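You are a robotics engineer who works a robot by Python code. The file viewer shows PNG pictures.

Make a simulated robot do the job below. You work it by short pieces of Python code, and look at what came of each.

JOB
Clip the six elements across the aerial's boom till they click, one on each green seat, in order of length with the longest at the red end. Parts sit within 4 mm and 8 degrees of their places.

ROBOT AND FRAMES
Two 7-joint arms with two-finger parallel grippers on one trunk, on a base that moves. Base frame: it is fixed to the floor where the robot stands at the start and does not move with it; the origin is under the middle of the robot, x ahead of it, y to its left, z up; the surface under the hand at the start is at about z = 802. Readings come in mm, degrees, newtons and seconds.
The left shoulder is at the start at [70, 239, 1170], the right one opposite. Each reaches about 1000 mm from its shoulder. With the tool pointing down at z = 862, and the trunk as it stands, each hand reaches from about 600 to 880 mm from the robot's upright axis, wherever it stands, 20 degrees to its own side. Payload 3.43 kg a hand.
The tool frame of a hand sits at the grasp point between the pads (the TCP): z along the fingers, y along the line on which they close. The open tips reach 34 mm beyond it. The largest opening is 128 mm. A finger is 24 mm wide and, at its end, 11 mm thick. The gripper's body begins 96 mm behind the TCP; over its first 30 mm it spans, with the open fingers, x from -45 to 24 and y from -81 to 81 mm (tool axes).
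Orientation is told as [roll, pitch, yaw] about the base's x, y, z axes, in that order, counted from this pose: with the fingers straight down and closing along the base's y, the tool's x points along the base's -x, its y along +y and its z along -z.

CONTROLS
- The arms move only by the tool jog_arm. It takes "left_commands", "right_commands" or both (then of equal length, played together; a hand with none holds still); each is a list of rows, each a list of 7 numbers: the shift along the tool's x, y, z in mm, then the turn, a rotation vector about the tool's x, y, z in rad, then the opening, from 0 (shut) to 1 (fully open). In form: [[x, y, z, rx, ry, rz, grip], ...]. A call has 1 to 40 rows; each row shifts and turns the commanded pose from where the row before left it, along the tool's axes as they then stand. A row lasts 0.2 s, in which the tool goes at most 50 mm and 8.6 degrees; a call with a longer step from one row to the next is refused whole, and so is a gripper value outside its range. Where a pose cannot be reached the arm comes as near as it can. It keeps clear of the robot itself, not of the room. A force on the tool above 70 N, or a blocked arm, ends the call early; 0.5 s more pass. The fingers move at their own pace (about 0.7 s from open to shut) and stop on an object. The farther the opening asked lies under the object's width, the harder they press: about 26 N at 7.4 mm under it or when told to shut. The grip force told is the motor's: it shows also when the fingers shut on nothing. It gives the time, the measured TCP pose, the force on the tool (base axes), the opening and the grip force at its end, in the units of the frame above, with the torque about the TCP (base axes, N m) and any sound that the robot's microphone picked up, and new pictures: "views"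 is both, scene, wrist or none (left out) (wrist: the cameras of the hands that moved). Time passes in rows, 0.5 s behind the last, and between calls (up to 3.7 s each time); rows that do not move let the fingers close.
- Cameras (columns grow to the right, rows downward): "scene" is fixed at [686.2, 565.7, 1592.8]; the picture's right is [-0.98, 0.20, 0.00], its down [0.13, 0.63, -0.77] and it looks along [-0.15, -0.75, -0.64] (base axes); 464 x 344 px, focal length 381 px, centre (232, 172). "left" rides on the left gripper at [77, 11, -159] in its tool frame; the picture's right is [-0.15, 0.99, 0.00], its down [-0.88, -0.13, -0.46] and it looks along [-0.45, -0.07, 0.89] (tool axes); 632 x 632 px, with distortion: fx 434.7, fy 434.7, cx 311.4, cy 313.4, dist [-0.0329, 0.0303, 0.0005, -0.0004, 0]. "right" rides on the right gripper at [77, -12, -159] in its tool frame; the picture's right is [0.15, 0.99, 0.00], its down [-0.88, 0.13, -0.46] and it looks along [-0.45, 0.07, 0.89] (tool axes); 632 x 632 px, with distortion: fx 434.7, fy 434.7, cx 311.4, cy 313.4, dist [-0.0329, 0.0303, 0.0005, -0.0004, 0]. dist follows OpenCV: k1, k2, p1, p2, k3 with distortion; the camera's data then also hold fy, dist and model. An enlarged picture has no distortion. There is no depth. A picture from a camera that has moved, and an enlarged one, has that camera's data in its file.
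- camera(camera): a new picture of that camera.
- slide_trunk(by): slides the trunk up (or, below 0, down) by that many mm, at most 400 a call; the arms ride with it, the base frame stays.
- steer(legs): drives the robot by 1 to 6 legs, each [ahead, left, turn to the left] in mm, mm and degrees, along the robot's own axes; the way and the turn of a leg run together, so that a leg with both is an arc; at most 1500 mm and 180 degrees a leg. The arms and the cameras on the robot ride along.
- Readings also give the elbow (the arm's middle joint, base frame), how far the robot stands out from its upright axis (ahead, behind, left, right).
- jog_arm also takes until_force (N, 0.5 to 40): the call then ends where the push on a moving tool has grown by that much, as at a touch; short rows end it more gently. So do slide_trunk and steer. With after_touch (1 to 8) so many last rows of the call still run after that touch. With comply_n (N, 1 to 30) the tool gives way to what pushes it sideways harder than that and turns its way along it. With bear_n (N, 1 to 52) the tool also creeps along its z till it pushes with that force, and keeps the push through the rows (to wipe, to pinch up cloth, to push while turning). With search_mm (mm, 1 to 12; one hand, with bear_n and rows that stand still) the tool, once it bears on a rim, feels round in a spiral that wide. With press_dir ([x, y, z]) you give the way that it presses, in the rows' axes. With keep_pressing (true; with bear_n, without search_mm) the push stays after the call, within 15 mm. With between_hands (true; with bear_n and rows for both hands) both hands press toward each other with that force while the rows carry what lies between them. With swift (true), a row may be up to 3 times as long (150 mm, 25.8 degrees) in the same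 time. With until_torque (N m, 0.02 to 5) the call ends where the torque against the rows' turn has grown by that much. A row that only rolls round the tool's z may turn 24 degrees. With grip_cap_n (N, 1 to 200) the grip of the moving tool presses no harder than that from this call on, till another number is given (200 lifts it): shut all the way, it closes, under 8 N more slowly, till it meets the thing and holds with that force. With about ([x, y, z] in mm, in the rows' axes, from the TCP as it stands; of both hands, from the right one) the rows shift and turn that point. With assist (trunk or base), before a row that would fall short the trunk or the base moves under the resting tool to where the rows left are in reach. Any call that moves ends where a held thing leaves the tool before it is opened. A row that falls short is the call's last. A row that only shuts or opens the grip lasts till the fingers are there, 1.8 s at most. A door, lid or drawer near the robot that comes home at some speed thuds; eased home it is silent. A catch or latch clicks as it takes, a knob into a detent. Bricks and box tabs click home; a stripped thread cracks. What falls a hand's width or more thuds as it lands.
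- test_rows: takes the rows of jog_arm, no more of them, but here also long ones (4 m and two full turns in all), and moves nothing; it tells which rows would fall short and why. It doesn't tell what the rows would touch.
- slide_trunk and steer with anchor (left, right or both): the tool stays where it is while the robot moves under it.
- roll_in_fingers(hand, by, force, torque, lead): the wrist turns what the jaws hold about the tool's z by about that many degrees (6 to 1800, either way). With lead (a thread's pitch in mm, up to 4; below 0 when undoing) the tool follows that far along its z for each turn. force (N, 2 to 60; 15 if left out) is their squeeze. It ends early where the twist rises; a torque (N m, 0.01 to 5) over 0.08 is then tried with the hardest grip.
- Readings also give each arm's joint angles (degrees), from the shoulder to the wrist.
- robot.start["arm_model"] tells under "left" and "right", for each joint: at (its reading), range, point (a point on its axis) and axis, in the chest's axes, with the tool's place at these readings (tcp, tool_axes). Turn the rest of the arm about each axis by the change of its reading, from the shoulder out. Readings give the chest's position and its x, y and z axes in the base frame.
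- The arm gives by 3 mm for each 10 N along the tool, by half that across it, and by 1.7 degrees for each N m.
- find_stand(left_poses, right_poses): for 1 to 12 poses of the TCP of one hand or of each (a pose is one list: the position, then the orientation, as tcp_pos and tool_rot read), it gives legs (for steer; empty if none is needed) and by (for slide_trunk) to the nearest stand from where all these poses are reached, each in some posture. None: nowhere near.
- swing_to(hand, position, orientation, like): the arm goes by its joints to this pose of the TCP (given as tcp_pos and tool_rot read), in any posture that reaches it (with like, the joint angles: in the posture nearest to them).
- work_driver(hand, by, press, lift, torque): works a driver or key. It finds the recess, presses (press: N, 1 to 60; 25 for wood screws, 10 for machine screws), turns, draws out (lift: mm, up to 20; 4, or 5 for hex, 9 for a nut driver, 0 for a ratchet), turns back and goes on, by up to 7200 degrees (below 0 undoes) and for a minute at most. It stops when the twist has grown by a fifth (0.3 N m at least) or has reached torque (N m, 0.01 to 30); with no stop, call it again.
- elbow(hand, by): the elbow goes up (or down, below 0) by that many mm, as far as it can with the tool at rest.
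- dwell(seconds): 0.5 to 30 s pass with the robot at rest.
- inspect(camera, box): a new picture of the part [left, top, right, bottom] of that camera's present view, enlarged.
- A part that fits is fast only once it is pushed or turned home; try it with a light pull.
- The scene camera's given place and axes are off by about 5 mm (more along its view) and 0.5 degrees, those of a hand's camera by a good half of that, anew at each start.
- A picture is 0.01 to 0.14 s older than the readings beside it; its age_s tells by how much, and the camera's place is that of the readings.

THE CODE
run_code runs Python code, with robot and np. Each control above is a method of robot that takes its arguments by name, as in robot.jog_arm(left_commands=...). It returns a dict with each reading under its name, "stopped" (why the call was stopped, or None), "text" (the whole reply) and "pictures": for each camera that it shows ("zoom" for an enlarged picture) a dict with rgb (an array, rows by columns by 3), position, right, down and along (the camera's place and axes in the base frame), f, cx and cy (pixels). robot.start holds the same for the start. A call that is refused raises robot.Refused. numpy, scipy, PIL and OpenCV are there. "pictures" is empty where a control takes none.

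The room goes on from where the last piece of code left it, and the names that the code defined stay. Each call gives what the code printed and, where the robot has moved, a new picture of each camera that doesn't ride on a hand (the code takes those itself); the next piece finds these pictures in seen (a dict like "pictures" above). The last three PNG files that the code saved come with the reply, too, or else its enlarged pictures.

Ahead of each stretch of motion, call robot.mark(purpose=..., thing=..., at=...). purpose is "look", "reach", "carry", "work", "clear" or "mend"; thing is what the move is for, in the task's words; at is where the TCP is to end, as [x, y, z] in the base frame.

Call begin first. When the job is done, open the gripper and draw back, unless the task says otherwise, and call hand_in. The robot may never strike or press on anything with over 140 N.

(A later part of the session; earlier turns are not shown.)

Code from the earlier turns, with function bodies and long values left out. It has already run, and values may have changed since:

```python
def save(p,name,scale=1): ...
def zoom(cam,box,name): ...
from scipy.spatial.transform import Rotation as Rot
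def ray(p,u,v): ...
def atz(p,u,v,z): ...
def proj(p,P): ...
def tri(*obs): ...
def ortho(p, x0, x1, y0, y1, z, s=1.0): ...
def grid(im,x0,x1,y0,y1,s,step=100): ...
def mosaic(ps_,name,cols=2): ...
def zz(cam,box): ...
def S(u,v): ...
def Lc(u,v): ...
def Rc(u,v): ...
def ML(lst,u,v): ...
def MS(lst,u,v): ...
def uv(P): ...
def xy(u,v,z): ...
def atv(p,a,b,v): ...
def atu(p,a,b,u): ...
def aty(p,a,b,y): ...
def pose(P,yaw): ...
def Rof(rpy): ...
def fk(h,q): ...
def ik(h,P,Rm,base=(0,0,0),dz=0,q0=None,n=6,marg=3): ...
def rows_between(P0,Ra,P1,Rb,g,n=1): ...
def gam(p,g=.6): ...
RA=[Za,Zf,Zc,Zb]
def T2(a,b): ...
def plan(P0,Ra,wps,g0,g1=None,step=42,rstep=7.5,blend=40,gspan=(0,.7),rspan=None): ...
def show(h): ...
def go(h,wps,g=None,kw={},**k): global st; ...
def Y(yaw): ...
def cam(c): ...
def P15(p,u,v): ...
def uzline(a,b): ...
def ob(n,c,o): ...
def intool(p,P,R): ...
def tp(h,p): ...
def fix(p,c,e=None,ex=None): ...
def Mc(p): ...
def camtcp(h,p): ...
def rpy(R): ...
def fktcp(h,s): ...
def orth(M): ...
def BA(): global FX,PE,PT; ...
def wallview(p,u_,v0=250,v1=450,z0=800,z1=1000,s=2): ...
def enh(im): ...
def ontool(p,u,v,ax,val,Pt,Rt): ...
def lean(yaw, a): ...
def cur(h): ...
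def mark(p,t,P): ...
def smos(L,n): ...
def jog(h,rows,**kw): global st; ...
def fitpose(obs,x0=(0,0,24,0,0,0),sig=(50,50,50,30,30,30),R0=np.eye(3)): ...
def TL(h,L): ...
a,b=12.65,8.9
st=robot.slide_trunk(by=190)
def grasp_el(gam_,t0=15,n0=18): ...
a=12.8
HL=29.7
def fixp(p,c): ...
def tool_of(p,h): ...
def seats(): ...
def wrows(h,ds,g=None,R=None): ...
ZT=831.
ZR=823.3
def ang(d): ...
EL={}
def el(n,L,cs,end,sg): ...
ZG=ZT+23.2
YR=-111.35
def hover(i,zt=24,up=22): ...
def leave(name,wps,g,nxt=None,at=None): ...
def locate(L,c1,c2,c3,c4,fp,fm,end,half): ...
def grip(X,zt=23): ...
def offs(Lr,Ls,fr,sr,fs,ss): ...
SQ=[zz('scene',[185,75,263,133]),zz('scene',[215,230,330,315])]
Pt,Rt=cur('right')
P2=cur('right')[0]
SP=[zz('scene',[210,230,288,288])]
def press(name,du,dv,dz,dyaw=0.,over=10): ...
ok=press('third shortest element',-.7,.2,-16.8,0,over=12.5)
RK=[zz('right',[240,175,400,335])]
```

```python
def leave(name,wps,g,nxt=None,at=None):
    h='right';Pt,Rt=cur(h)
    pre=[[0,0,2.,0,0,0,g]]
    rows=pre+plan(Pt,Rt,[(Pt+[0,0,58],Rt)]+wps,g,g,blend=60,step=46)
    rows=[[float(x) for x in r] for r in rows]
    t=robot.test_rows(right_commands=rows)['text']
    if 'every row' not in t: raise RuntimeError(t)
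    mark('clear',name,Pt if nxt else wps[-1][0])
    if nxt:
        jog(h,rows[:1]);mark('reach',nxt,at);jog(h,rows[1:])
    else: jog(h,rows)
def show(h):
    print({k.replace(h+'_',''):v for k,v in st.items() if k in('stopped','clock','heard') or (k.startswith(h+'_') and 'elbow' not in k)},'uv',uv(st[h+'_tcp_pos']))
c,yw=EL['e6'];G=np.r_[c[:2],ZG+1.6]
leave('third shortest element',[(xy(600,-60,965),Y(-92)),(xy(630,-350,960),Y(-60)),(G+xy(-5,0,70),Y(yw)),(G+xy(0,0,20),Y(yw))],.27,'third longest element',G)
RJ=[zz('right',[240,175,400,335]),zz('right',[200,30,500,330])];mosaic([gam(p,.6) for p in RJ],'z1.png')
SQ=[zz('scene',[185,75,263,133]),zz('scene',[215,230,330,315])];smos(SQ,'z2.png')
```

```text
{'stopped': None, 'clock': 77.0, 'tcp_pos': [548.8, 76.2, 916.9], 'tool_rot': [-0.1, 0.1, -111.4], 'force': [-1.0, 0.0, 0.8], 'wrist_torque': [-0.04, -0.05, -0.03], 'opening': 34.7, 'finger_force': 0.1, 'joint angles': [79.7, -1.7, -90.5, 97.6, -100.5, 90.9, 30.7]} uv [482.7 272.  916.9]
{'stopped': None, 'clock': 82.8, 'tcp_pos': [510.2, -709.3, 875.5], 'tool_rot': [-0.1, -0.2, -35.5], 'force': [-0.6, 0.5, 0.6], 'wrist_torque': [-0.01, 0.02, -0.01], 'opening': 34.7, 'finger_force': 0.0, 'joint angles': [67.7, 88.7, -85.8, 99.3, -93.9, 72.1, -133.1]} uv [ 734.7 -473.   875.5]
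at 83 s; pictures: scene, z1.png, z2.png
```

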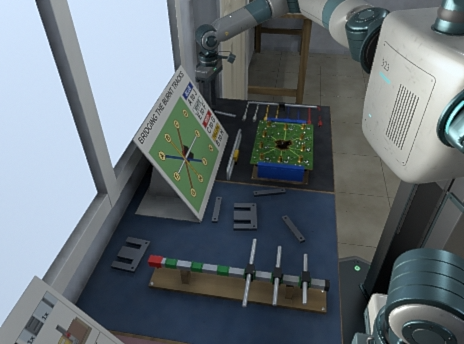

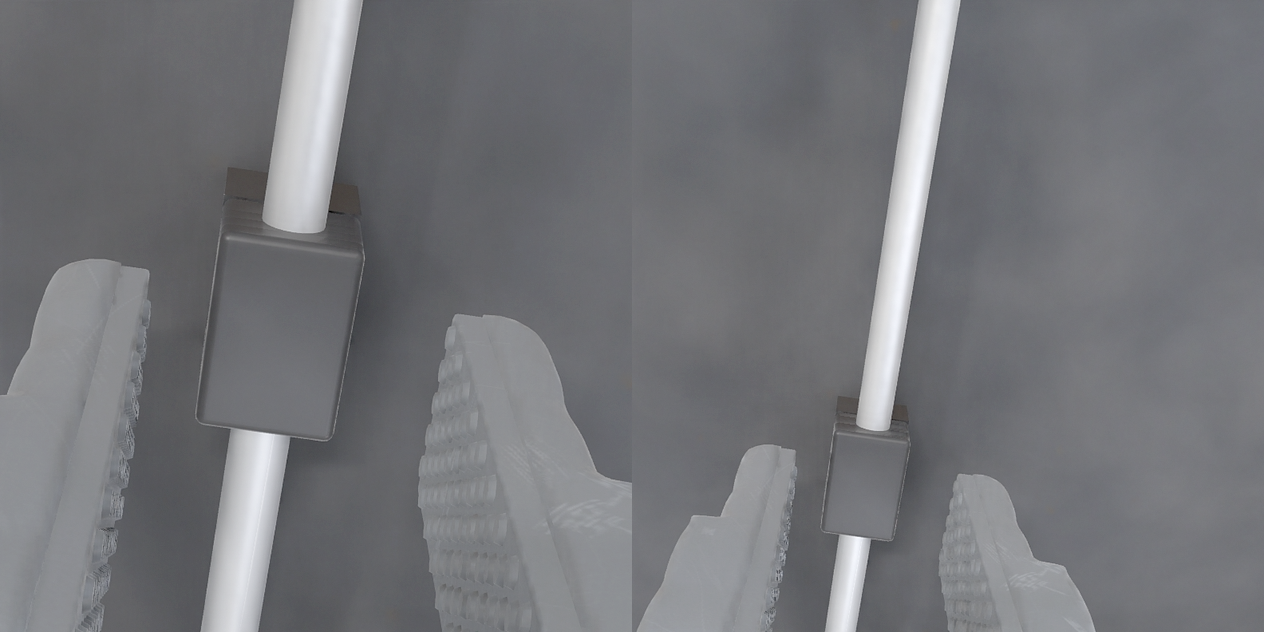

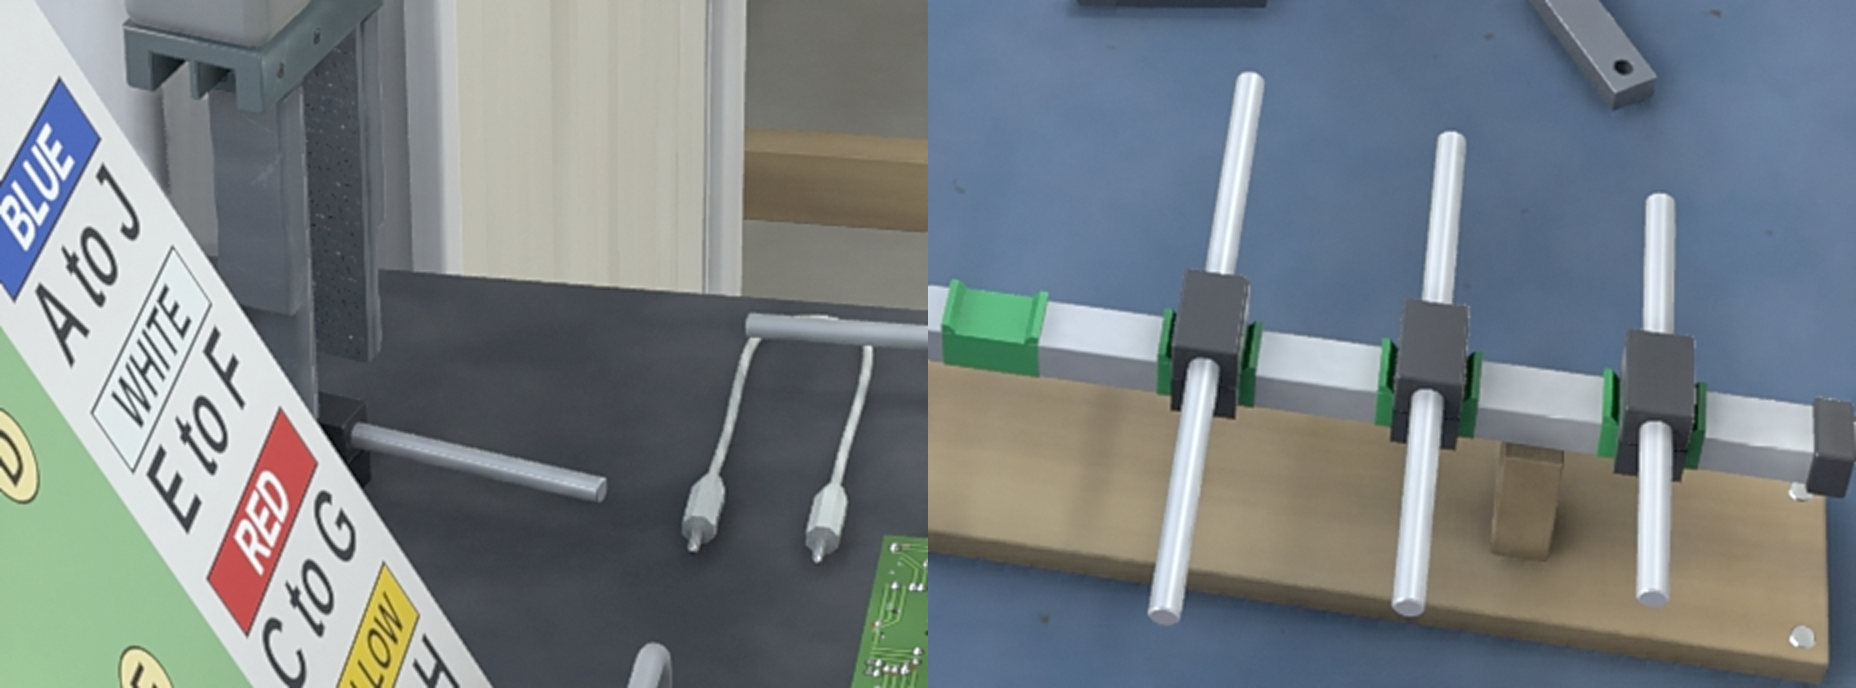

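```python
def locate(L,c1,c2,c3,c4,fp,fm,rodpt):
    Lt=TL('right',L);zt=cur('right')[0][2]-ZT
    half=ontool(*ML(Lt,*rodpt),2,zt+7.7,np.zeros(3),np.eye(3))[0];print('zt',zt)
    o=[((a,-b,0),*ML(Lt,*c1)),((a,b,0),*ML(Lt,*c2)),((-a,b,0),*ML(Lt,*c3)),((-a,-b,0),*ML(Lt,*c4)),((a,b,HL),*ML(Lt,*fp)),((a,-b,HL),*ML(Lt,*fm))]
    X=fitpose(o,x0=(0,0,zt,0,0,0),sig=(9,9,1,.3,.3,9))
    e=ontool(*ML(Lt,*rodpt),2,X[2]+7.7,np.zeros(3),np.eye(3));X[5]=ang(e-X[:3]);print('yaw',X[5]);return X
X=locate(RJ,(220,230),(366,251),(332,442),(194,422),(358,186),(227,166),(939,1))
if abs(X[0])<4 and abs(X[1])<4 and grip(X,24.8):
    RH0=zz('right',[240,175,400,335])
    Pt,Rt=cur('right');mark('carry','third longest element',hover(3,25,0));H=hover(3,25)+xy(-2,0,0)
    go('right',[(Pt+xy(-8,0,75),Rt),(xy(618,-345,972),Y(-68)),(xy(600,-60,975),Y(-96)),(H+[0,0,37],Y(YR)),(H,Y(YR))],blend=70)
    RI=[zz('right',[240,175,400,335]),zz('right',[130,20,510,400]),RH0];mosaic([gam(p,.7) for p in RI],'z1.png',3)
    SP=[zz('scene',[185,228,263,286])];smos(SP,'z2.png')
```

```text
zt 43.81297330211669
pose [ 2.3 -1.5 43.  -0.1  0.   0.2] sd [0.3 0.1 0.7 0.2 0.2 0.3] res [1, 0, 0, 0, -1, -1, 0, 0, -2, 0, 1, 0]
yaw 0.17303014257258892
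{'stopped': None, 'clock': 84.3, 'tcp_pos': [506.3, -707.8, 857.3], 'tool_rot': [-0.1, -0.1, -35.5], 'force': [0.3, -0.2, 0.3], 'mean force': [0.26, -0.09, 0.05], 'wrist_torque': [0.04, -0.04, -0.01], 'opening': 17.3, 'finger_force': 25.5, 'joint angles': [66.1, 88.2, -86.7, 98.8, -94.3, 69.8, -133.0]} uv [ 730.5 -473.   857.3]
{'stopped': None, 'clock': 90.4, 'tcp_pos': [606.9, 52.8, 938.4], 'tool_rot': [0.2, 0.0, -111.4], 'force': [0.6, 0.2, 0.7], 'wrist_torque': [0.0, -0.02, -0.01], 'opening': 17.3, 'finger_force': 25.8, 'joint angles': [78.5, 1.0, -84.1, 91.7, -101.8, 95.8, 21.0]} uv [545.3 271.6 938.4]
at 90 s; pictures: scene, z1.png, z2.png
```

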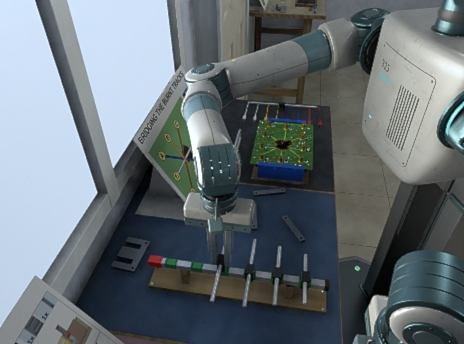

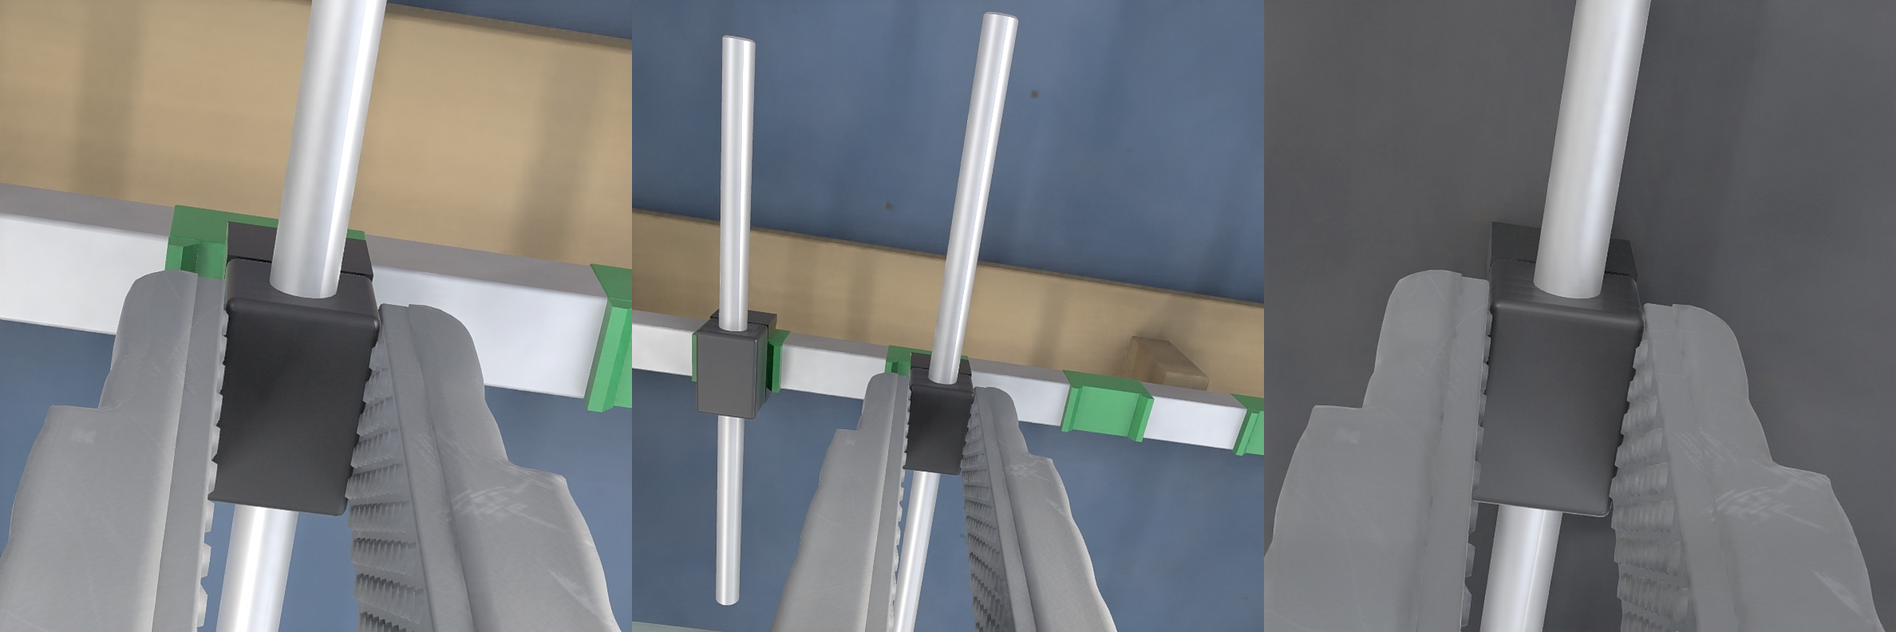

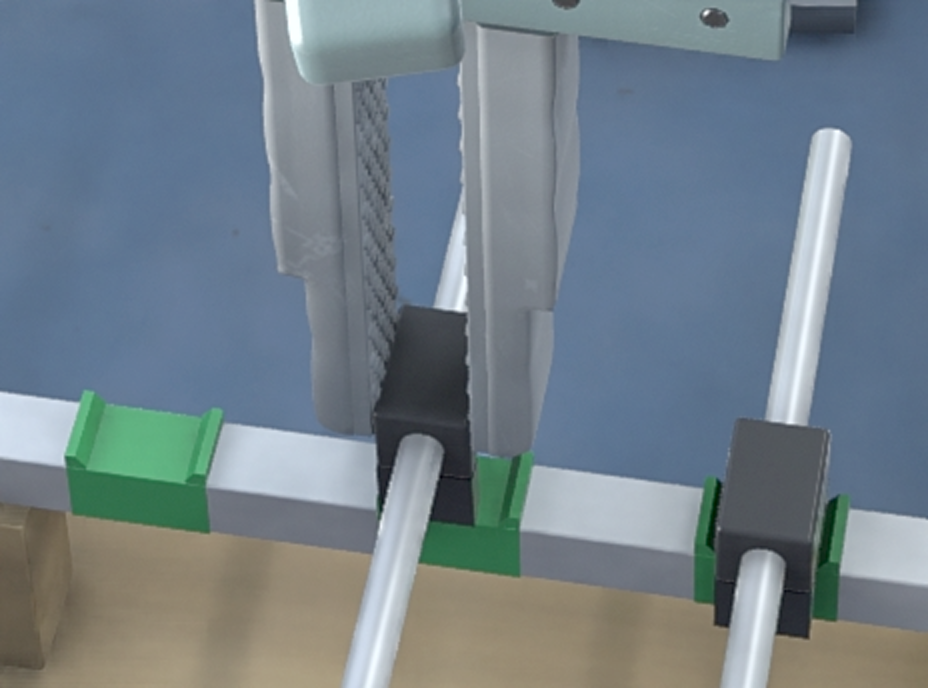

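```python
def offs(Lr,Ls,fr,sr,fs,ss,zf=55.3):
    Pt,Rt=cur('right');p=fix(tp('right',Lr[0]),'right');I=np.eye(3);z0=np.zeros(3)
    f=np.mean([ontool(p,*q,2,zf,z0,I) for q in fr],0);s=np.mean([ontool(p,*q,2,Pt[2]-861.8,z0,I) for q in sr],0)
    d=uv(Rt@(s-f))+[0,5,0];print('hand cam',d,'tcp',uv(Pt),rpy(Rt))
    q=fix(Ls[0],'scene');f=np.mean([atz(q,u/2,v/2,Pt[2]-zf) for u,v in fs],0);s=np.mean([atz(q,u/2,v/2,861.8) for u,v in ss],0);d2=uv(s-f)+[0,5,0];print('scene',d2)
    return d
d=offs(RI,SP,[(228,221),(366,239)],[(175,204),(364,231)],[(475,526),(379,513)],[(520,577),(379,558)])
print('half length',ontool(TL('right',RI)[1],1001-632,15,2,33,np.zeros(3),np.eye(3)))
assert abs(d[0])<5 and abs(d[1])<3
ok=press('third longest element',d[0],d[1]-.3,d[2],0,over=10);print(ok)
RK=[zz('right',[240,175,400,335])];mosaic([gam(p,.6) for p in RK],'z1.png',1)
```

```text
hand cam [ -2.9  -0.2 -21.7] tcp [545.5 272.7 938.8] [0.17, 0.06, -111.41]
scene [ -2.7  -0.2 -21.7]
half length [99.2  0.1 33. ]
{'stopped': None, 'clock': 92.4, 'tcp_pos': [605.9, 55.2, 919.0], 'tool_rot': [0.5, 0.5, -111.5], 'force': [2.6, 2.6, 24.3], 'wrist_torque': [0.09, -0.04, 0.03], 'opening': 17.3, 'finger_force': 25.9, 'joint angles': [76.9, 1.0, -85.4, 91.6, -103.6, 94.2, 20.9], 'heard': 'snap'} uv [543.5 273.4 919. ]
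went [ -3.3   0.  -20.2]
{'stopped': None, 'clock': 93.5, 'tcp_pos': [606.0, 55.1, 918.6], 'tool_rot': [0.3, 0.6, -111.5], 'force': [2.3, 3.8, -4.5], 'mean force': [1.68, 5.19, -4.09], 'wrist_torque': [0.22, -0.13, 0.05], 'opening': 16.9, 'finger_force': 25.7, 'joint angles': [77.0, 1.2, -85.4, 92.1, -103.5, 94.1, 21.3]} uv [543.6 273.4 918.6]
went [ -3.5   0.8 -20.5] 13.234
True
at 94 s; pictures: scene, z1.png
```

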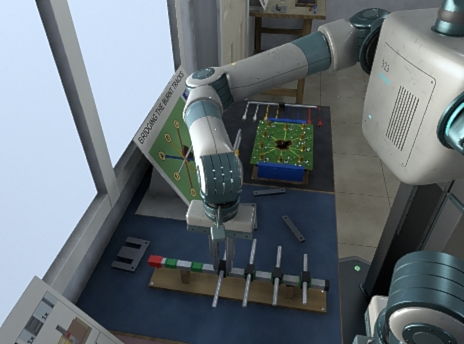

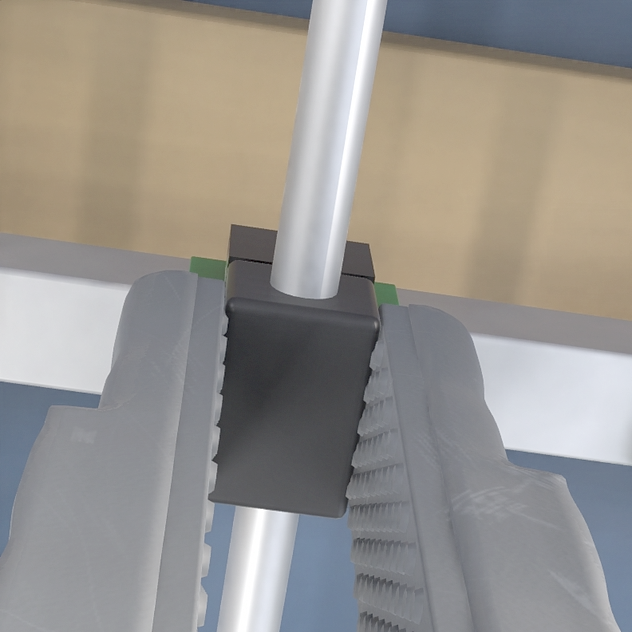

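```python
RAf=[fixp(p,'right') for p in RA]
f1,f2=atz(*ML(RAf,921,866),801.5),atz(*ML(RAf,979,898),801.5);print(uv(f1),uv(f2))
r1,r2=atz(*ML(RAf,700,793),ZR),atz(*ML(RAf,1180,1055),ZR);yw=ang(r1-r2);print(uv(r1),uv(r2),yw)
c=xy((uv(r1)[0]+uv(r2)[0])/2,uv((f1+f2)/2)[1],ZT);print(uv(c))
assert abs(yw+111)<4 and np.linalg.norm(uv(c)[:2]-[597,-203])<8
G=np.r_[c[:2],ZG+1.6]
leave('third longest element',[(xy(590,-100,960),Y(yw)),(G+xy(0,0,90),Y(yw)),(G+xy(0,0,24),Y(yw))],.28,'folded element',G)
RL=[zz('right',[240,175,400,335]),zz('right',[120,0,540,420])];mosaic([gam(p,.6) for p in RL],'z1.png')
SS=[zz('scene',[195,120,285,187]),zz('scene',[185,225,330,332])];smos(SS,'z2.png')
```

```text
[ 588.2 -213.5  801.5] [ 588.4 -187.3  801.5]
[ 596.6 -303.   823.3] [598.2 -91.9 823.3] -111.92810451798073
[ 597.4 -200.4  831. ]
{'stopped': None, 'clock': 94.4, 'tcp_pos': [604.3, 53.1, 917.9], 'tool_rot': [0.2, -0.1, -111.4], 'force': [0.0, 0.1, 0.5], 'wrist_torque': [0.0, -0.01, 0.0], 'opening': 35.6, 'finger_force': 0.1, 'joint angles': [77.1, 1.0, -85.5, 91.8, -103.2, 94.6, 21.2]} uv [542.8 270.9 917.9]
{'stopped': None, 'clock': 98.5, 'tcp_pos': [481.0, -409.4, 885.5], 'tool_rot': [-0.2, -0.5, -112.0], 'force': [0.0, -0.3, 0.1], 'wrist_torque': [0.0, 0.03, -0.02], 'opening': 35.6, 'finger_force': 0.1, 'joint angles': [66.1, 69.4, -83.0, 135.0, -106.8, 85.5, -2.2]} uv [ 597.6 -204.6  885.5]
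at 99 s; pictures: scene, z1.png, z2.png
```

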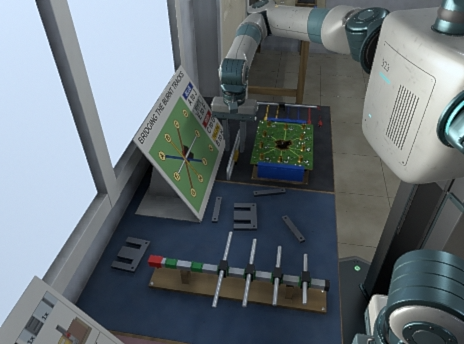

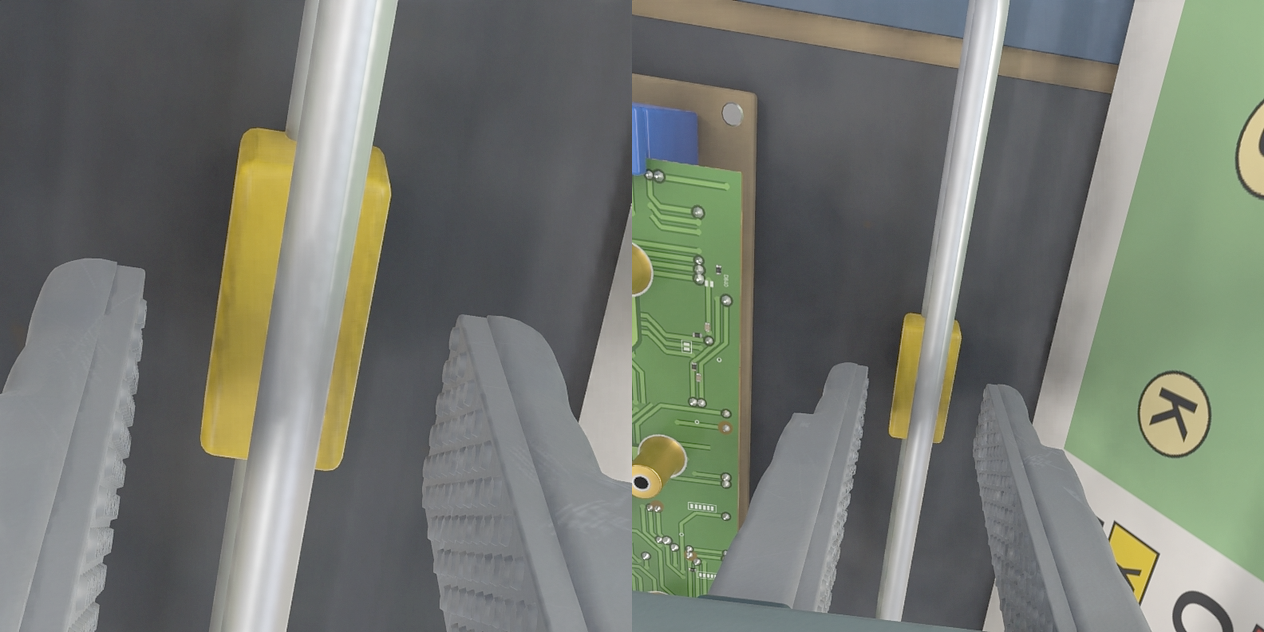

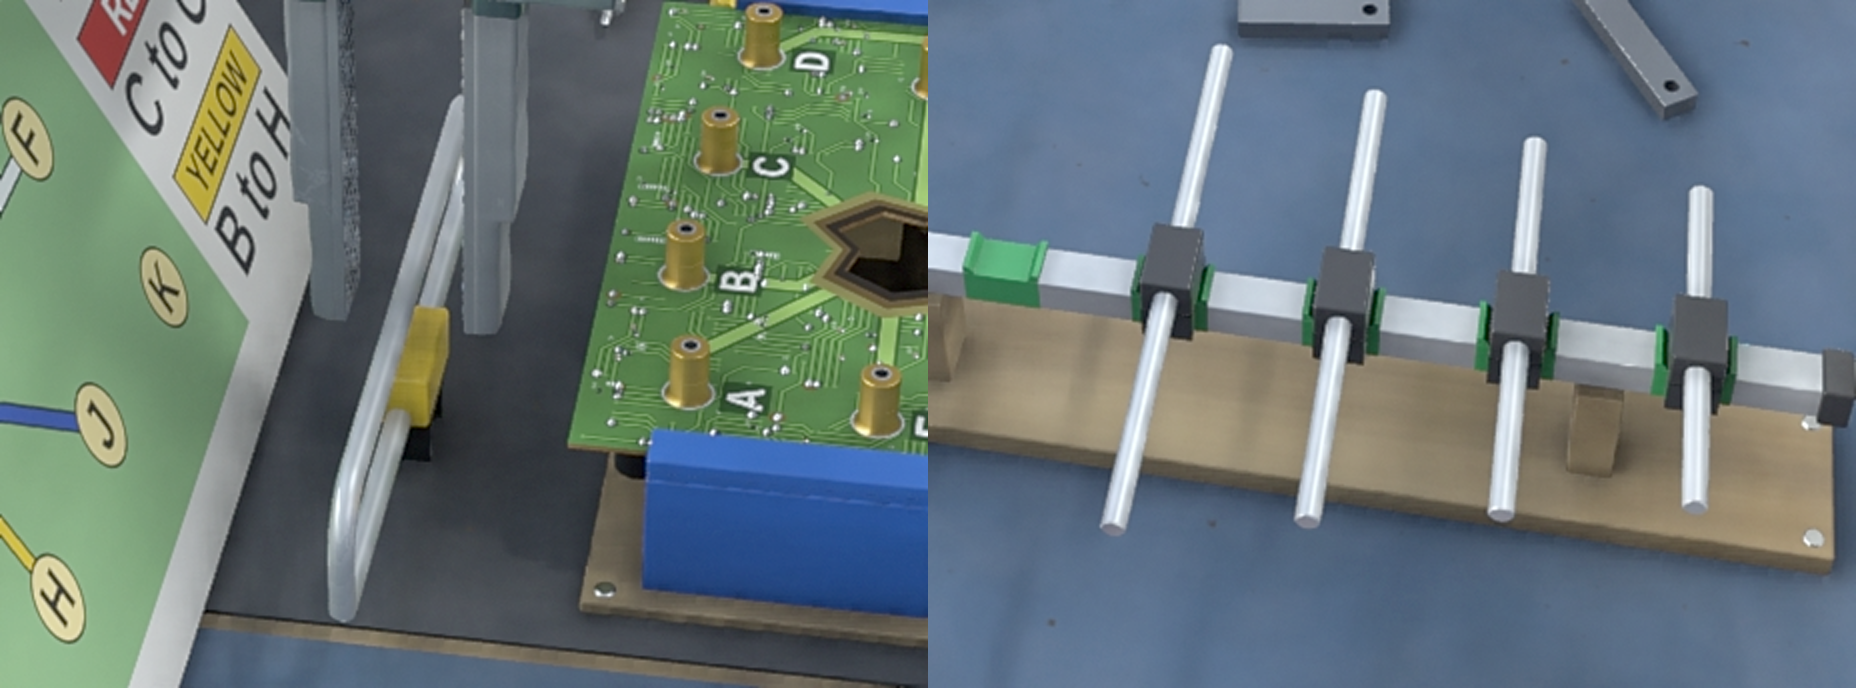

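```python
r=robot.camera(camera='right');print({k:v for k,v in r.items() if k not in('pictures',)})
Pc,Rc_=camtcp('right',r['pictures']['right']);print(uv(Pc),rpy(Rc_),uv(camtcp('right',RL[0])[0]),uv(fktcp('right',st)))
Pt,Rt=cur('right');p=TL('right',RL)[0];I=np.eye(3);z0=np.zeros(3)
for zt in(832,835):
    print(zt,[ontool(p,*q,2,Pt[2]-zt,z0,I) for q in[(233,168),(391,189),(341,473),(199,453)]])
print([ontool(p,*q,2,Pt[2]-815.8,z0,I) for q in[(242,126),(383,147)]])
q=fix(SS[0],'scene');vt=uv(Pt)[1]+11.3
print('tips',atv(q,464/2,333/2,vt),atv(q,349/2,320/2,vt),'foot',atv(q,431/2,461/2,-187.6),'block',atv(q,428/2,426/2,-180.4),atv(q,423/2,378/2,-180.4))
print('tip tri',uv(tri((fix(RL[0],'right'),145,268),(q,464/2,333/2))[0]),'blk',uv(tri((fix(RL[0],'right'),242,126),(q,429/2,427/2))[0]),uv(tri((fix(RL[0],'right'),233,168),(q,423/2,378/2))[0]),uv(tri((fix(RL[0],'right'),199,453),(q,447/2,308/2))[0]))
p1=TL('right',RL)[1];e1_,e2_=ontool(p1,991-632,1,2,Pt[2]-851,z0,I),ontool(p1,892-632,617,2,Pt[2]-851,z0,I);print(e1_,e2_,ang(e1_-e2_))
```

```text
{'stopped': None, 'text': 'taken', 'taken': ''}
[ 596.7 -203.8  886.2] [-0.13, -0.44, -111.83] [ 596.7 -203.8  886.2] [ 594.6 -203.3  888. ]
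832 [array([19.9, -9.8, 53.9]), array([20.2, 10.3, 53.9]), array([-19.7,  10.5,  53.9]), array([-19.6,  -9.2,  53.9])]
835 [array([20.7, -9.8, 50.9]), array([21. , 10. , 50.9]), array([-18.4,  10.1,  50.9]), array([-18.2,  -9.2,  50.9])]
[array([21.5, -9.2, 70.1]), array([21.4, 10. , 70.1])]
tips [ 577.8 -192.8  850.8] [ 614.2 -192.8  851.5] foot [ 587.4 -187.6  802.3] block [ 587.2 -180.4  822.2] [ 588.7 -180.4  841.1]
tip tri [ 577.9 -192.3  851. ] blk [ 587.2 -181.6  820.9] [ 587.9 -181.7  840.3] [ 587.4 -220.7  838.8]
[108.4   1.   34.9] [-85.4   1.2  34.9] -0.062410483193337515
at 99 s; pictures: none, as the robot has not moved
```

```python
g=.28;rv=Rot.from_matrix(Rt.T@Y(-111.9)).as_rotvec();d=np.array([2.7,.4,27.])-np.cross(rv,[0,0,30])
jog('right',[[d[0]/2,d[1]/2,10,*rv,g],[d[0]/2,d[1]/2,11,0,0,0,.26],[0,0,6,0,0,0,.24],[0,0,0,0,0,0,.24],[0]*7])
RH0=zz('right',[240,175,400,335]);Pt,Rt=cur('right');print(uv(Pt));ZF5=Pt[2]-801.7
if st['stopped'] is None and 16<st['right_opening']<24 and Pt[2]>855.5:
    mark('carry','folded element',hover(4,27,0));H=hover(4,27)+xy(-2,0,0)
    go('right',[(Pt+xy(0,0,70),Rt),(xy(600,-60,972),Y(YR)),(H+[0,0,32],Y(YR)),(H,Y(YR))],blend=70)
    RI=[zz('right',[240,175,400,335]),zz('right',[130,0,510,400]),RH0];mosaic([gam(p,.7) for p in RI],'z1.png',3)
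    SP=[zz('scene',[158,225,236,283])];smos(SP,'z2.png')
```

```text
{'stopped': None, 'clock': 100.1, 'tcp_pos': [481.4, -407.3, 857.2], 'tool_rot': [-0.1, -0.2, -111.9], 'force': [0.2, 0.4, 1.0], 'mean force': [0.31, -0.3, -0.09], 'wrist_torque': [0.0, 0.05, 0.01], 'opening': 17.8, 'finger_force': 25.6, 'joint angles': [62.9, 68.4, -84.2, 133.5, -110.7, 83.0, -2.2]} uv [ 597.2 -202.5  857.2]
[ 596.2 -200.8  857.1]
{'stopped': None, 'clock': 104.5, 'tcp_pos': [661.5, 30.2, 943.6], 'tool_rot': [0.4, 0.2, -111.5], 'force': [0.7, 0.0, 0.0], 'wrist_torque': [-0.04, 0.02, 0.01], 'opening': 17.8, 'finger_force': 25.7, 'joint angles': [80.0, 2.7, -83.6, 84.6, -101.0, 94.6, 12.3]} uv [604.4 270.5 943.6]
at 105 s; pictures: scene, z1.png, z2.png
```

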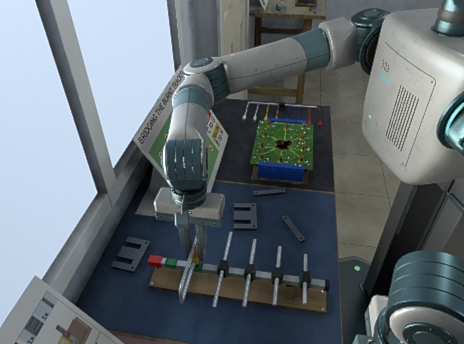

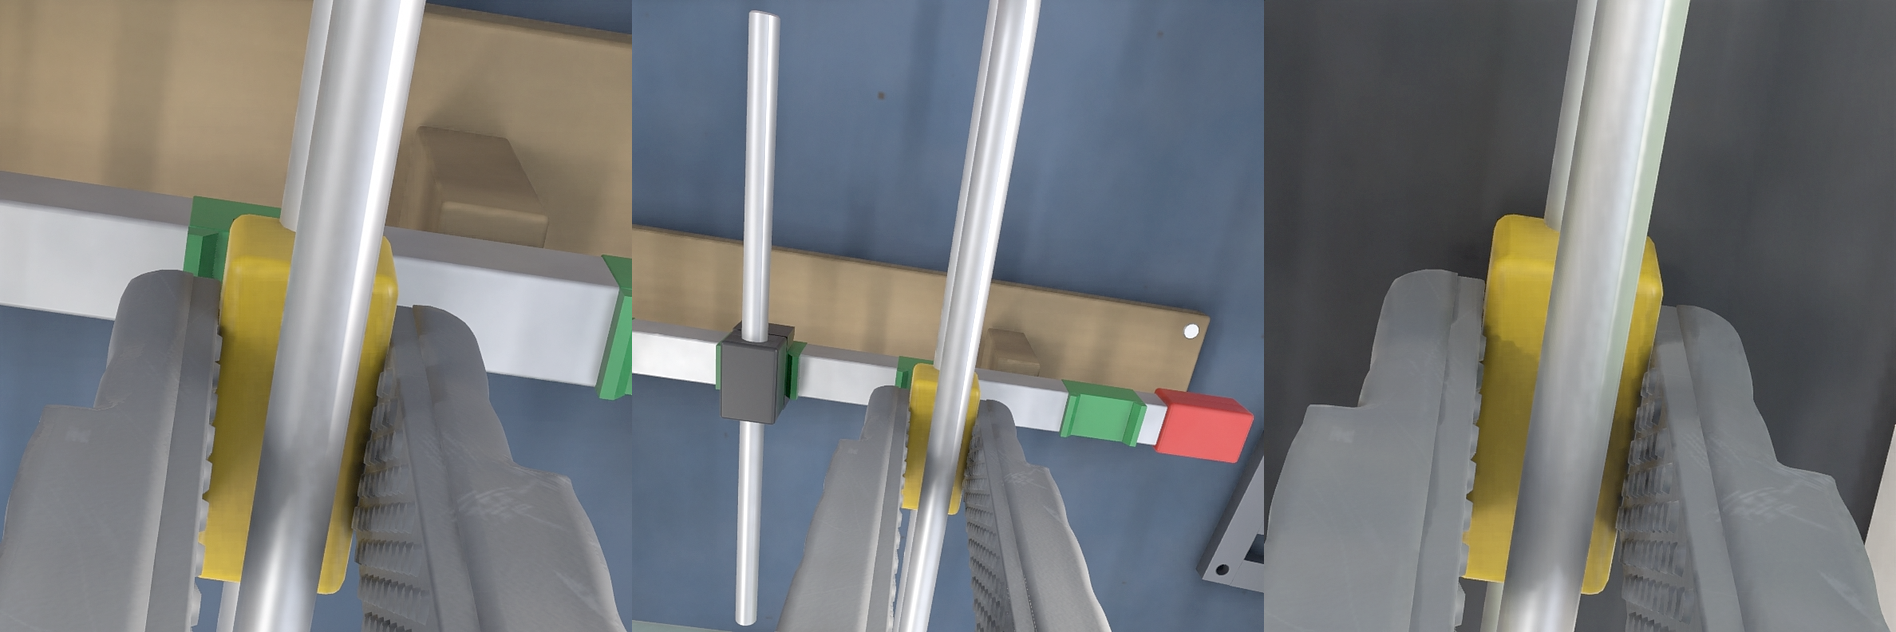

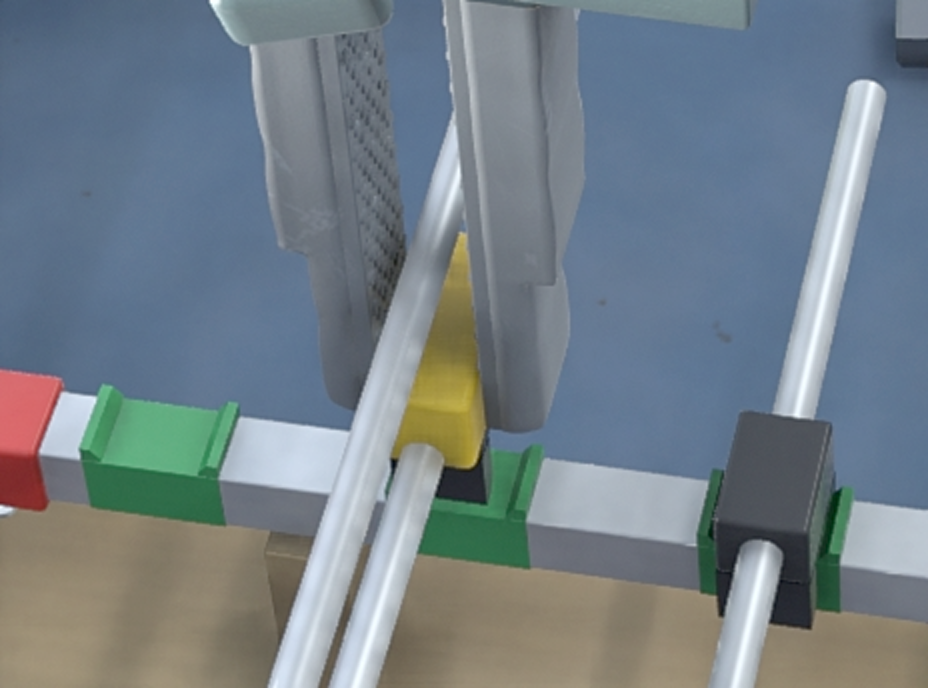

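```python
Pt,Rt=cur('right');p=TL('right',RI)[0];q=fix(SP[0],'scene');print(uv(Pt),rpy(Rt),ZF5)
s=ontool(p,195,195,2,Pt[2]-861.8,z0,I);print('seat corner',s,'seat6',ontool(p,601,254,2,Pt[2]-861.8,z0,I))
for zt in(17.5,19):
    cc=np.array([ontool(p,*k,2,zt,z0,I) for k in[(223,265),(398,289),(341,597),(183,574)]]);print(cc.tolist(),cc.mean(0))
print('bottom',ontool(p,233,212,2,37.5,z0,I),ontool(p,389,235,2,37.5,z0,I))
f=atz(q,244,252,Pt[2]-ZF5);s2=atz(q,529/2,284,861.8);print('scene',uv(s2-f)+[13.7-8.9,5,0])
print('hand',uv(Rt@(s-[cc.mean(0)[0],0,ZF5]))+[13.7,-7.8,0])
```

```text
[603.2 271.1 943.1] [0.33, 0.16, -111.4] 55.36873355915486
seat corner [  8.1 -14.4  81.3] seat6 [ 8.  45.1 81.3]
[[18.97924726394374, -9.83558692871365, 17.5], [19.06479638813729, 9.174694414539191, 17.49999999999997], [-19.222822238782385, 9.209026392768061, 17.5], [-18.877899759610642, -9.588968104323913, 17.5]] [-0.  -0.3 17.5]
[[18.495008072208364, -9.817265964400837, 19.0], [18.581283993217077, 9.354520386249375, 19.0], [-20.031613466662264, 9.389144037510205, 19.0], [-19.683760641192933, -9.568551948764942, 19.0]] [-0.7 -0.2 19. ]
bottom [19.1 -9.3 37.5] [19.   9.3 37.5]
scene [ -0.2  -0.1 -26. ]
hand [ -0.5   1.  -26. ]
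at 105 s; pictures: none, as the robot has not moved
```

```python
ok=press('folded element',-.4,.7,-25.3,0,over=9.5);print(ok)
RK=[zz('right',[240,175,400,335])];mosaic([gam(p,.6) for p in RK],'z1.png',1)
SP=[zz('scene',[158,230,236,288])];smos(SP,'z2.png')
```

```text
{'stopped': None, 'clock': 106.7, 'tcp_pos': [659.8, 31.7, 918.0], 'tool_rot': [0.4, 0.1, -111.6], 'force': [-1.1, -3.0, 22.8], 'wrist_torque': [-0.07, 0.16, 0.0], 'opening': 18.1, 'finger_force': 25.7, 'joint angles': [78.2, 2.4, -85.0, 83.2, -102.7, 92.8, 11.5], 'heard': 'snap'} uv [602.3 271.3 918. ]
went [ -1.6   2.2 -25.1]
{'stopped': None, 'clock': 107.8, 'tcp_pos': [659.9, 31.7, 917.9], 'tool_rot': [0.3, 0.2, -111.6], 'force': [-2.4, -0.8, -4.6], 'mean force': [-3.11, -1.13, -3.67], 'wrist_torque': [0.07, -0.06, -0.01], 'opening': 18.0, 'finger_force': 26.4, 'joint angles': [78.3, 2.6, -84.9, 83.9, -102.5, 92.8, 11.9]} uv [602.4 271.3 917.9]
went [ -1.5   2.2 -25.2] 12.664
True
at 108 s; pictures: scene, z1.png, z2.png
```

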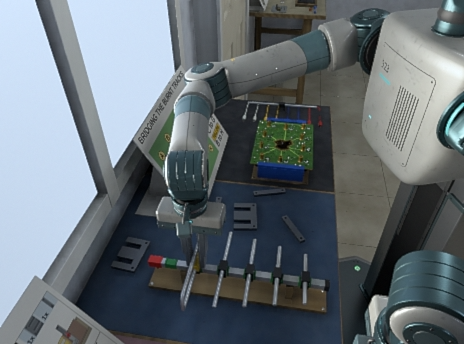

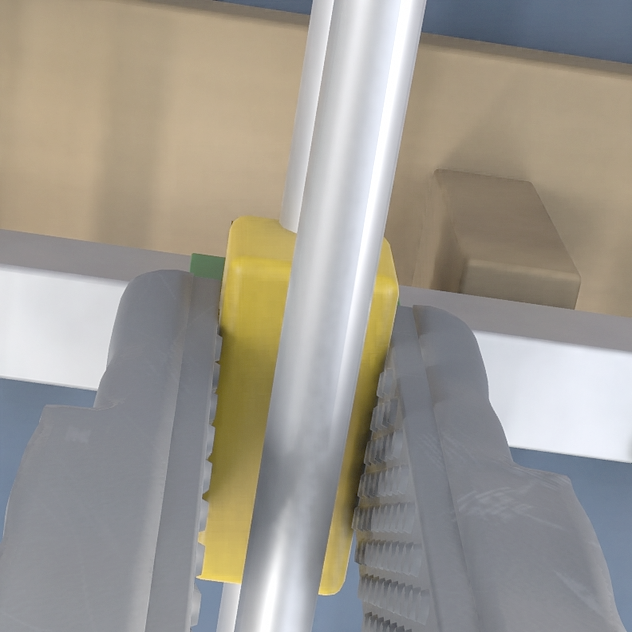

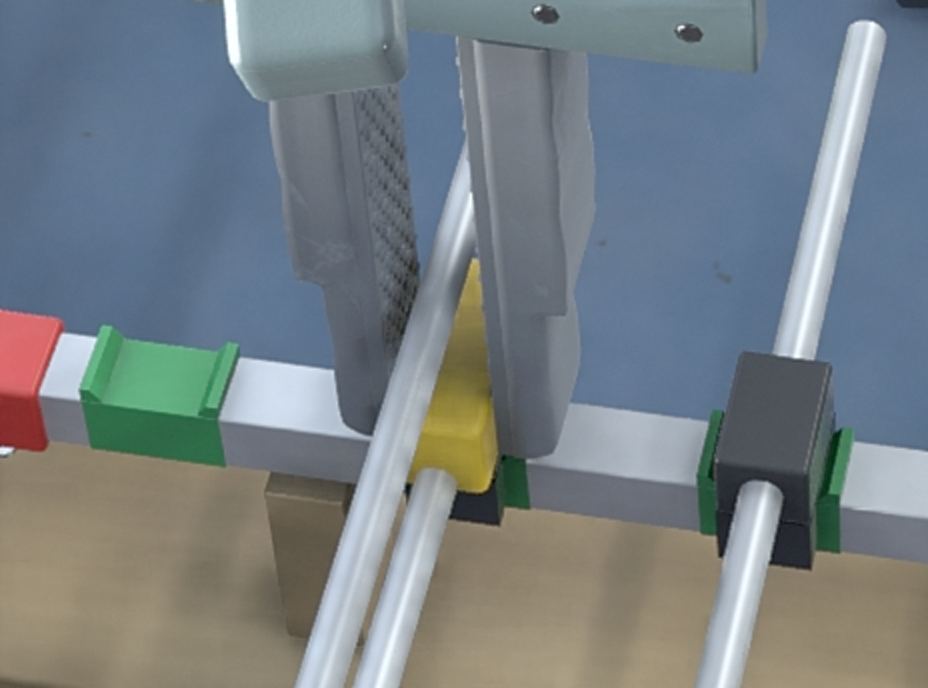

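```python
c,yw=EL['e5'];G=np.r_[c[:2],ZG+1.6]
leave('folded element',[(xy(602,150,990),Y(YR)),(xy(612,-90,975),Y(-90)),(xy(620,-330,965),Y(-58)),(xy(555,-480,955),Y(-35)),(G+xy(0,0,75),Y(yw)),(G+xy(0,0,20),Y(yw))],.28,'longest element',G)
RJ=[zz('right',[240,175,400,335]),zz('right',[200,30,500,330])];mosaic([gam(p,.6) for p in RJ],'z1.png')
SQ=[zz('scene',[240,75,325,138]),zz('scene',[140,215,330,344])];smos(SQ,'z2.png')
```

```text
{'stopped': None, 'clock': 108.4, 'tcp_pos': [662.5, 31.4, 919.3], 'tool_rot': [0.0, 0.2, -111.4], 'force': [0.2, 0.0, 0.9], 'wrist_torque': [-0.01, 0.0, 0.02], 'opening': 35.9, 'finger_force': 0.1, 'joint angles': [78.3, 2.7, -84.9, 83.8, -102.5, 92.9, 11.7]} uv [604.9 272.  919.3]
{'stopped': None, 'clock': 114.4, 'tcp_pos': [229.6, -693.4, 878.1], 'tool_rot': [-0.1, -0.1, -21.5], 'force': [0.9, 0.5, -0.9], 'wrist_torque': [0.02, -0.01, 0.02], 'opening': 35.9, 'finger_force': 0.1, 'joint angles': [70.6, 124.2, -104.7, 126.9, -100.3, 58.9, -154.4]} uv [ 467.8 -561.   878.1]
at 114 s; pictures: scene, z1.png, z2.png
```

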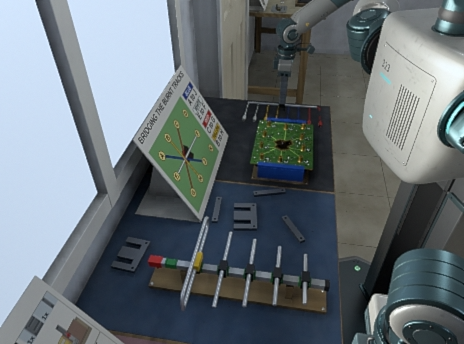

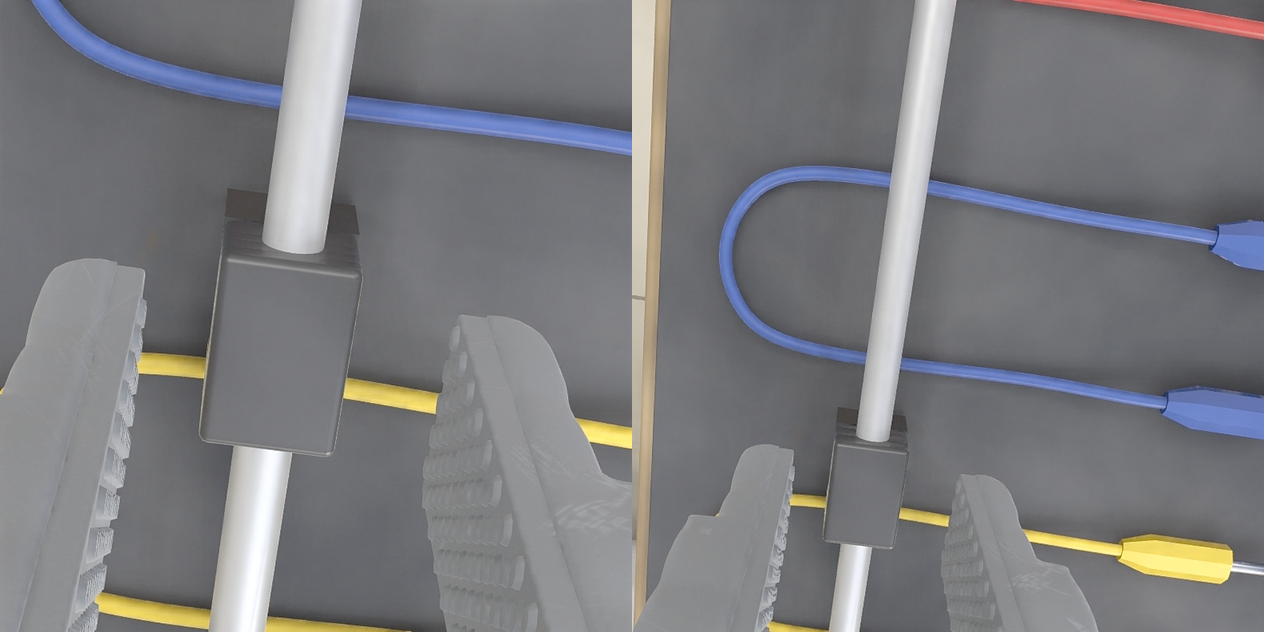

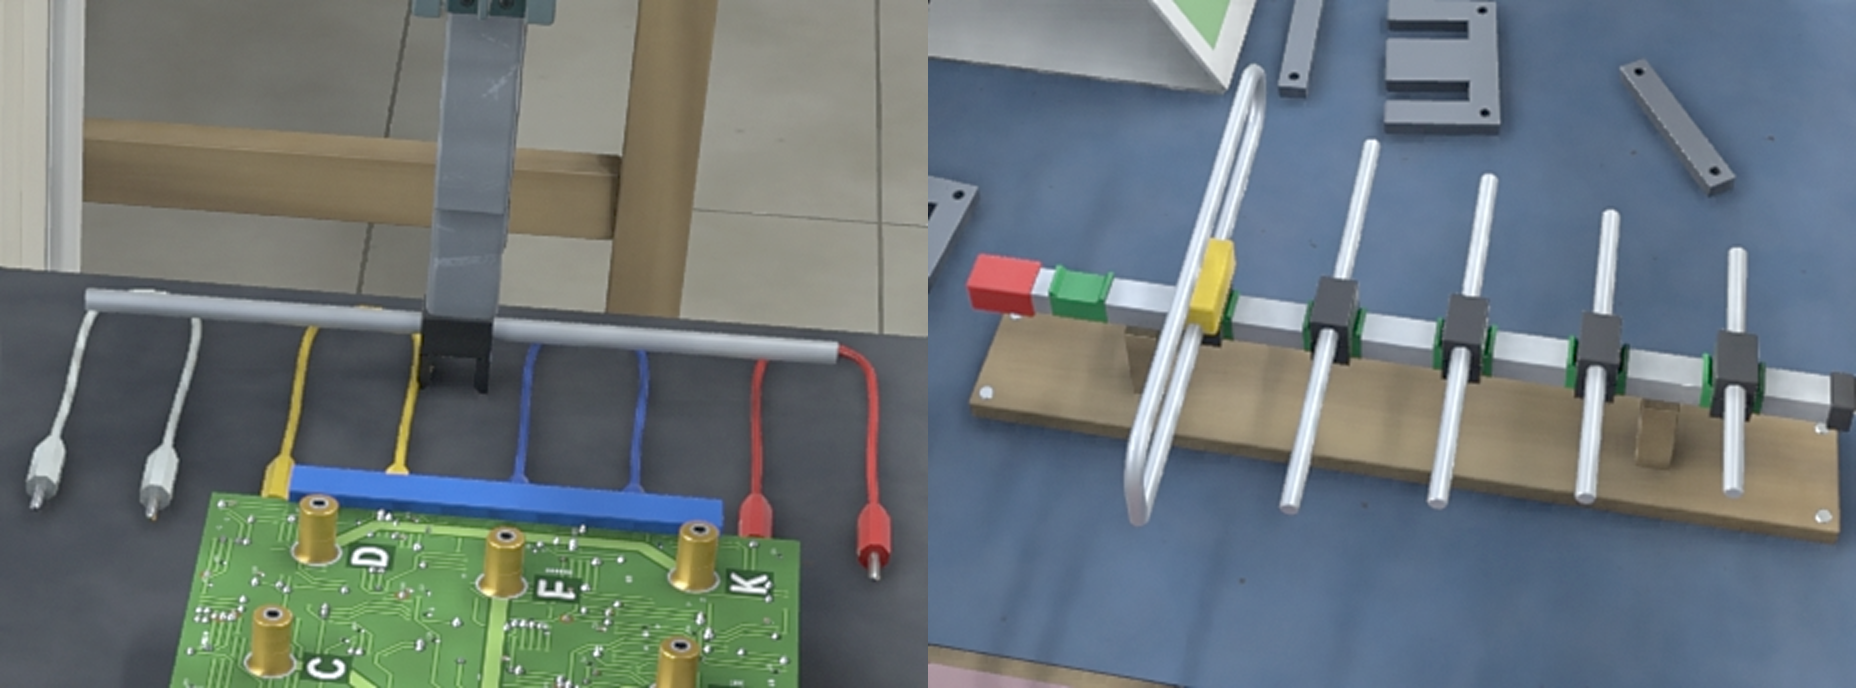

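```python
X=locate(RJ,(221,253),(364,272),(333,458),(198,440),(355,206),(228,187),(936,1))
if abs(X[0])<4 and abs(X[1])<4 and grip(X,24.6):
    RH0=zz('right',[240,175,400,335])
    Pt,Rt=cur('right');print(uv(Pt));mark('carry','longest element',hover(5,25,0));H=hover(5,25)+xy(-2,0,0)
    go('right',[(Pt+xy(0,0,85),Rt),(xy(555,-480,970),Y(-45)),(xy(615,-330,978),Y(-74)),(xy(658,-30,985),Y(-106)),(H+[0,0,42],Y(YR)),(H,Y(YR))],blend=70,step=38)
    RI=[zz('right',[240,175,400,335]),zz('right',[130,20,510,400]),RH0];mosaic([gam(p,.7) for p in RI],'z1.png',3)
    SP=[zz('scene',[130,222,208,280]),zz('scene',[240,75,325,138])];smos(SP,'z2.png')
```

```text
zt 46.53215215650107
pose [-1.5 -0.8 46.1 -0.   0.  -0.4] sd [0.3 0.1 0.7 0.2 0.2 0.3] res [1, 0, 0, 0, -1, 0, 0, 0, 0, -1, 0, 1]
yaw -0.43877590123930893
{'stopped': None, 'clock': 115.9, 'tcp_pos': [231.5, -695.5, 856.1], 'tool_rot': [0.0, 0.2, -21.0], 'force': [0.2, 0.5, -0.7], 'mean force': [0.05, 0.36, 0.07], 'wrist_torque': [0.0, 0.02, -0.02], 'opening': 16.4, 'finger_force': 26.0, 'joint angles': [70.6, 122.0, -108.0, 125.4, -102.5, 56.2, -153.5]} uv [ 470.3 -562.3  856.1]
[ 469.  -561.5  855.9]
{'stopped': None, 'clock': 122.9, 'tcp_pos': [714.7, 11.2, 939.6], 'tool_rot': [0.2, 0.2, -110.9], 'force': [-0.1, 0.3, -0.7], 'wrist_torque': [-0.01, 0.0, 0.02], 'opening': 16.4, 'finger_force': 25.8, 'joint angles': [79.6, 2.9, -81.7, 75.2, -102.4, 94.3, 2.0]} uv [660.9 272.4 939.6]
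at 123 s; pictures: scene, z1.png, z2.png
```

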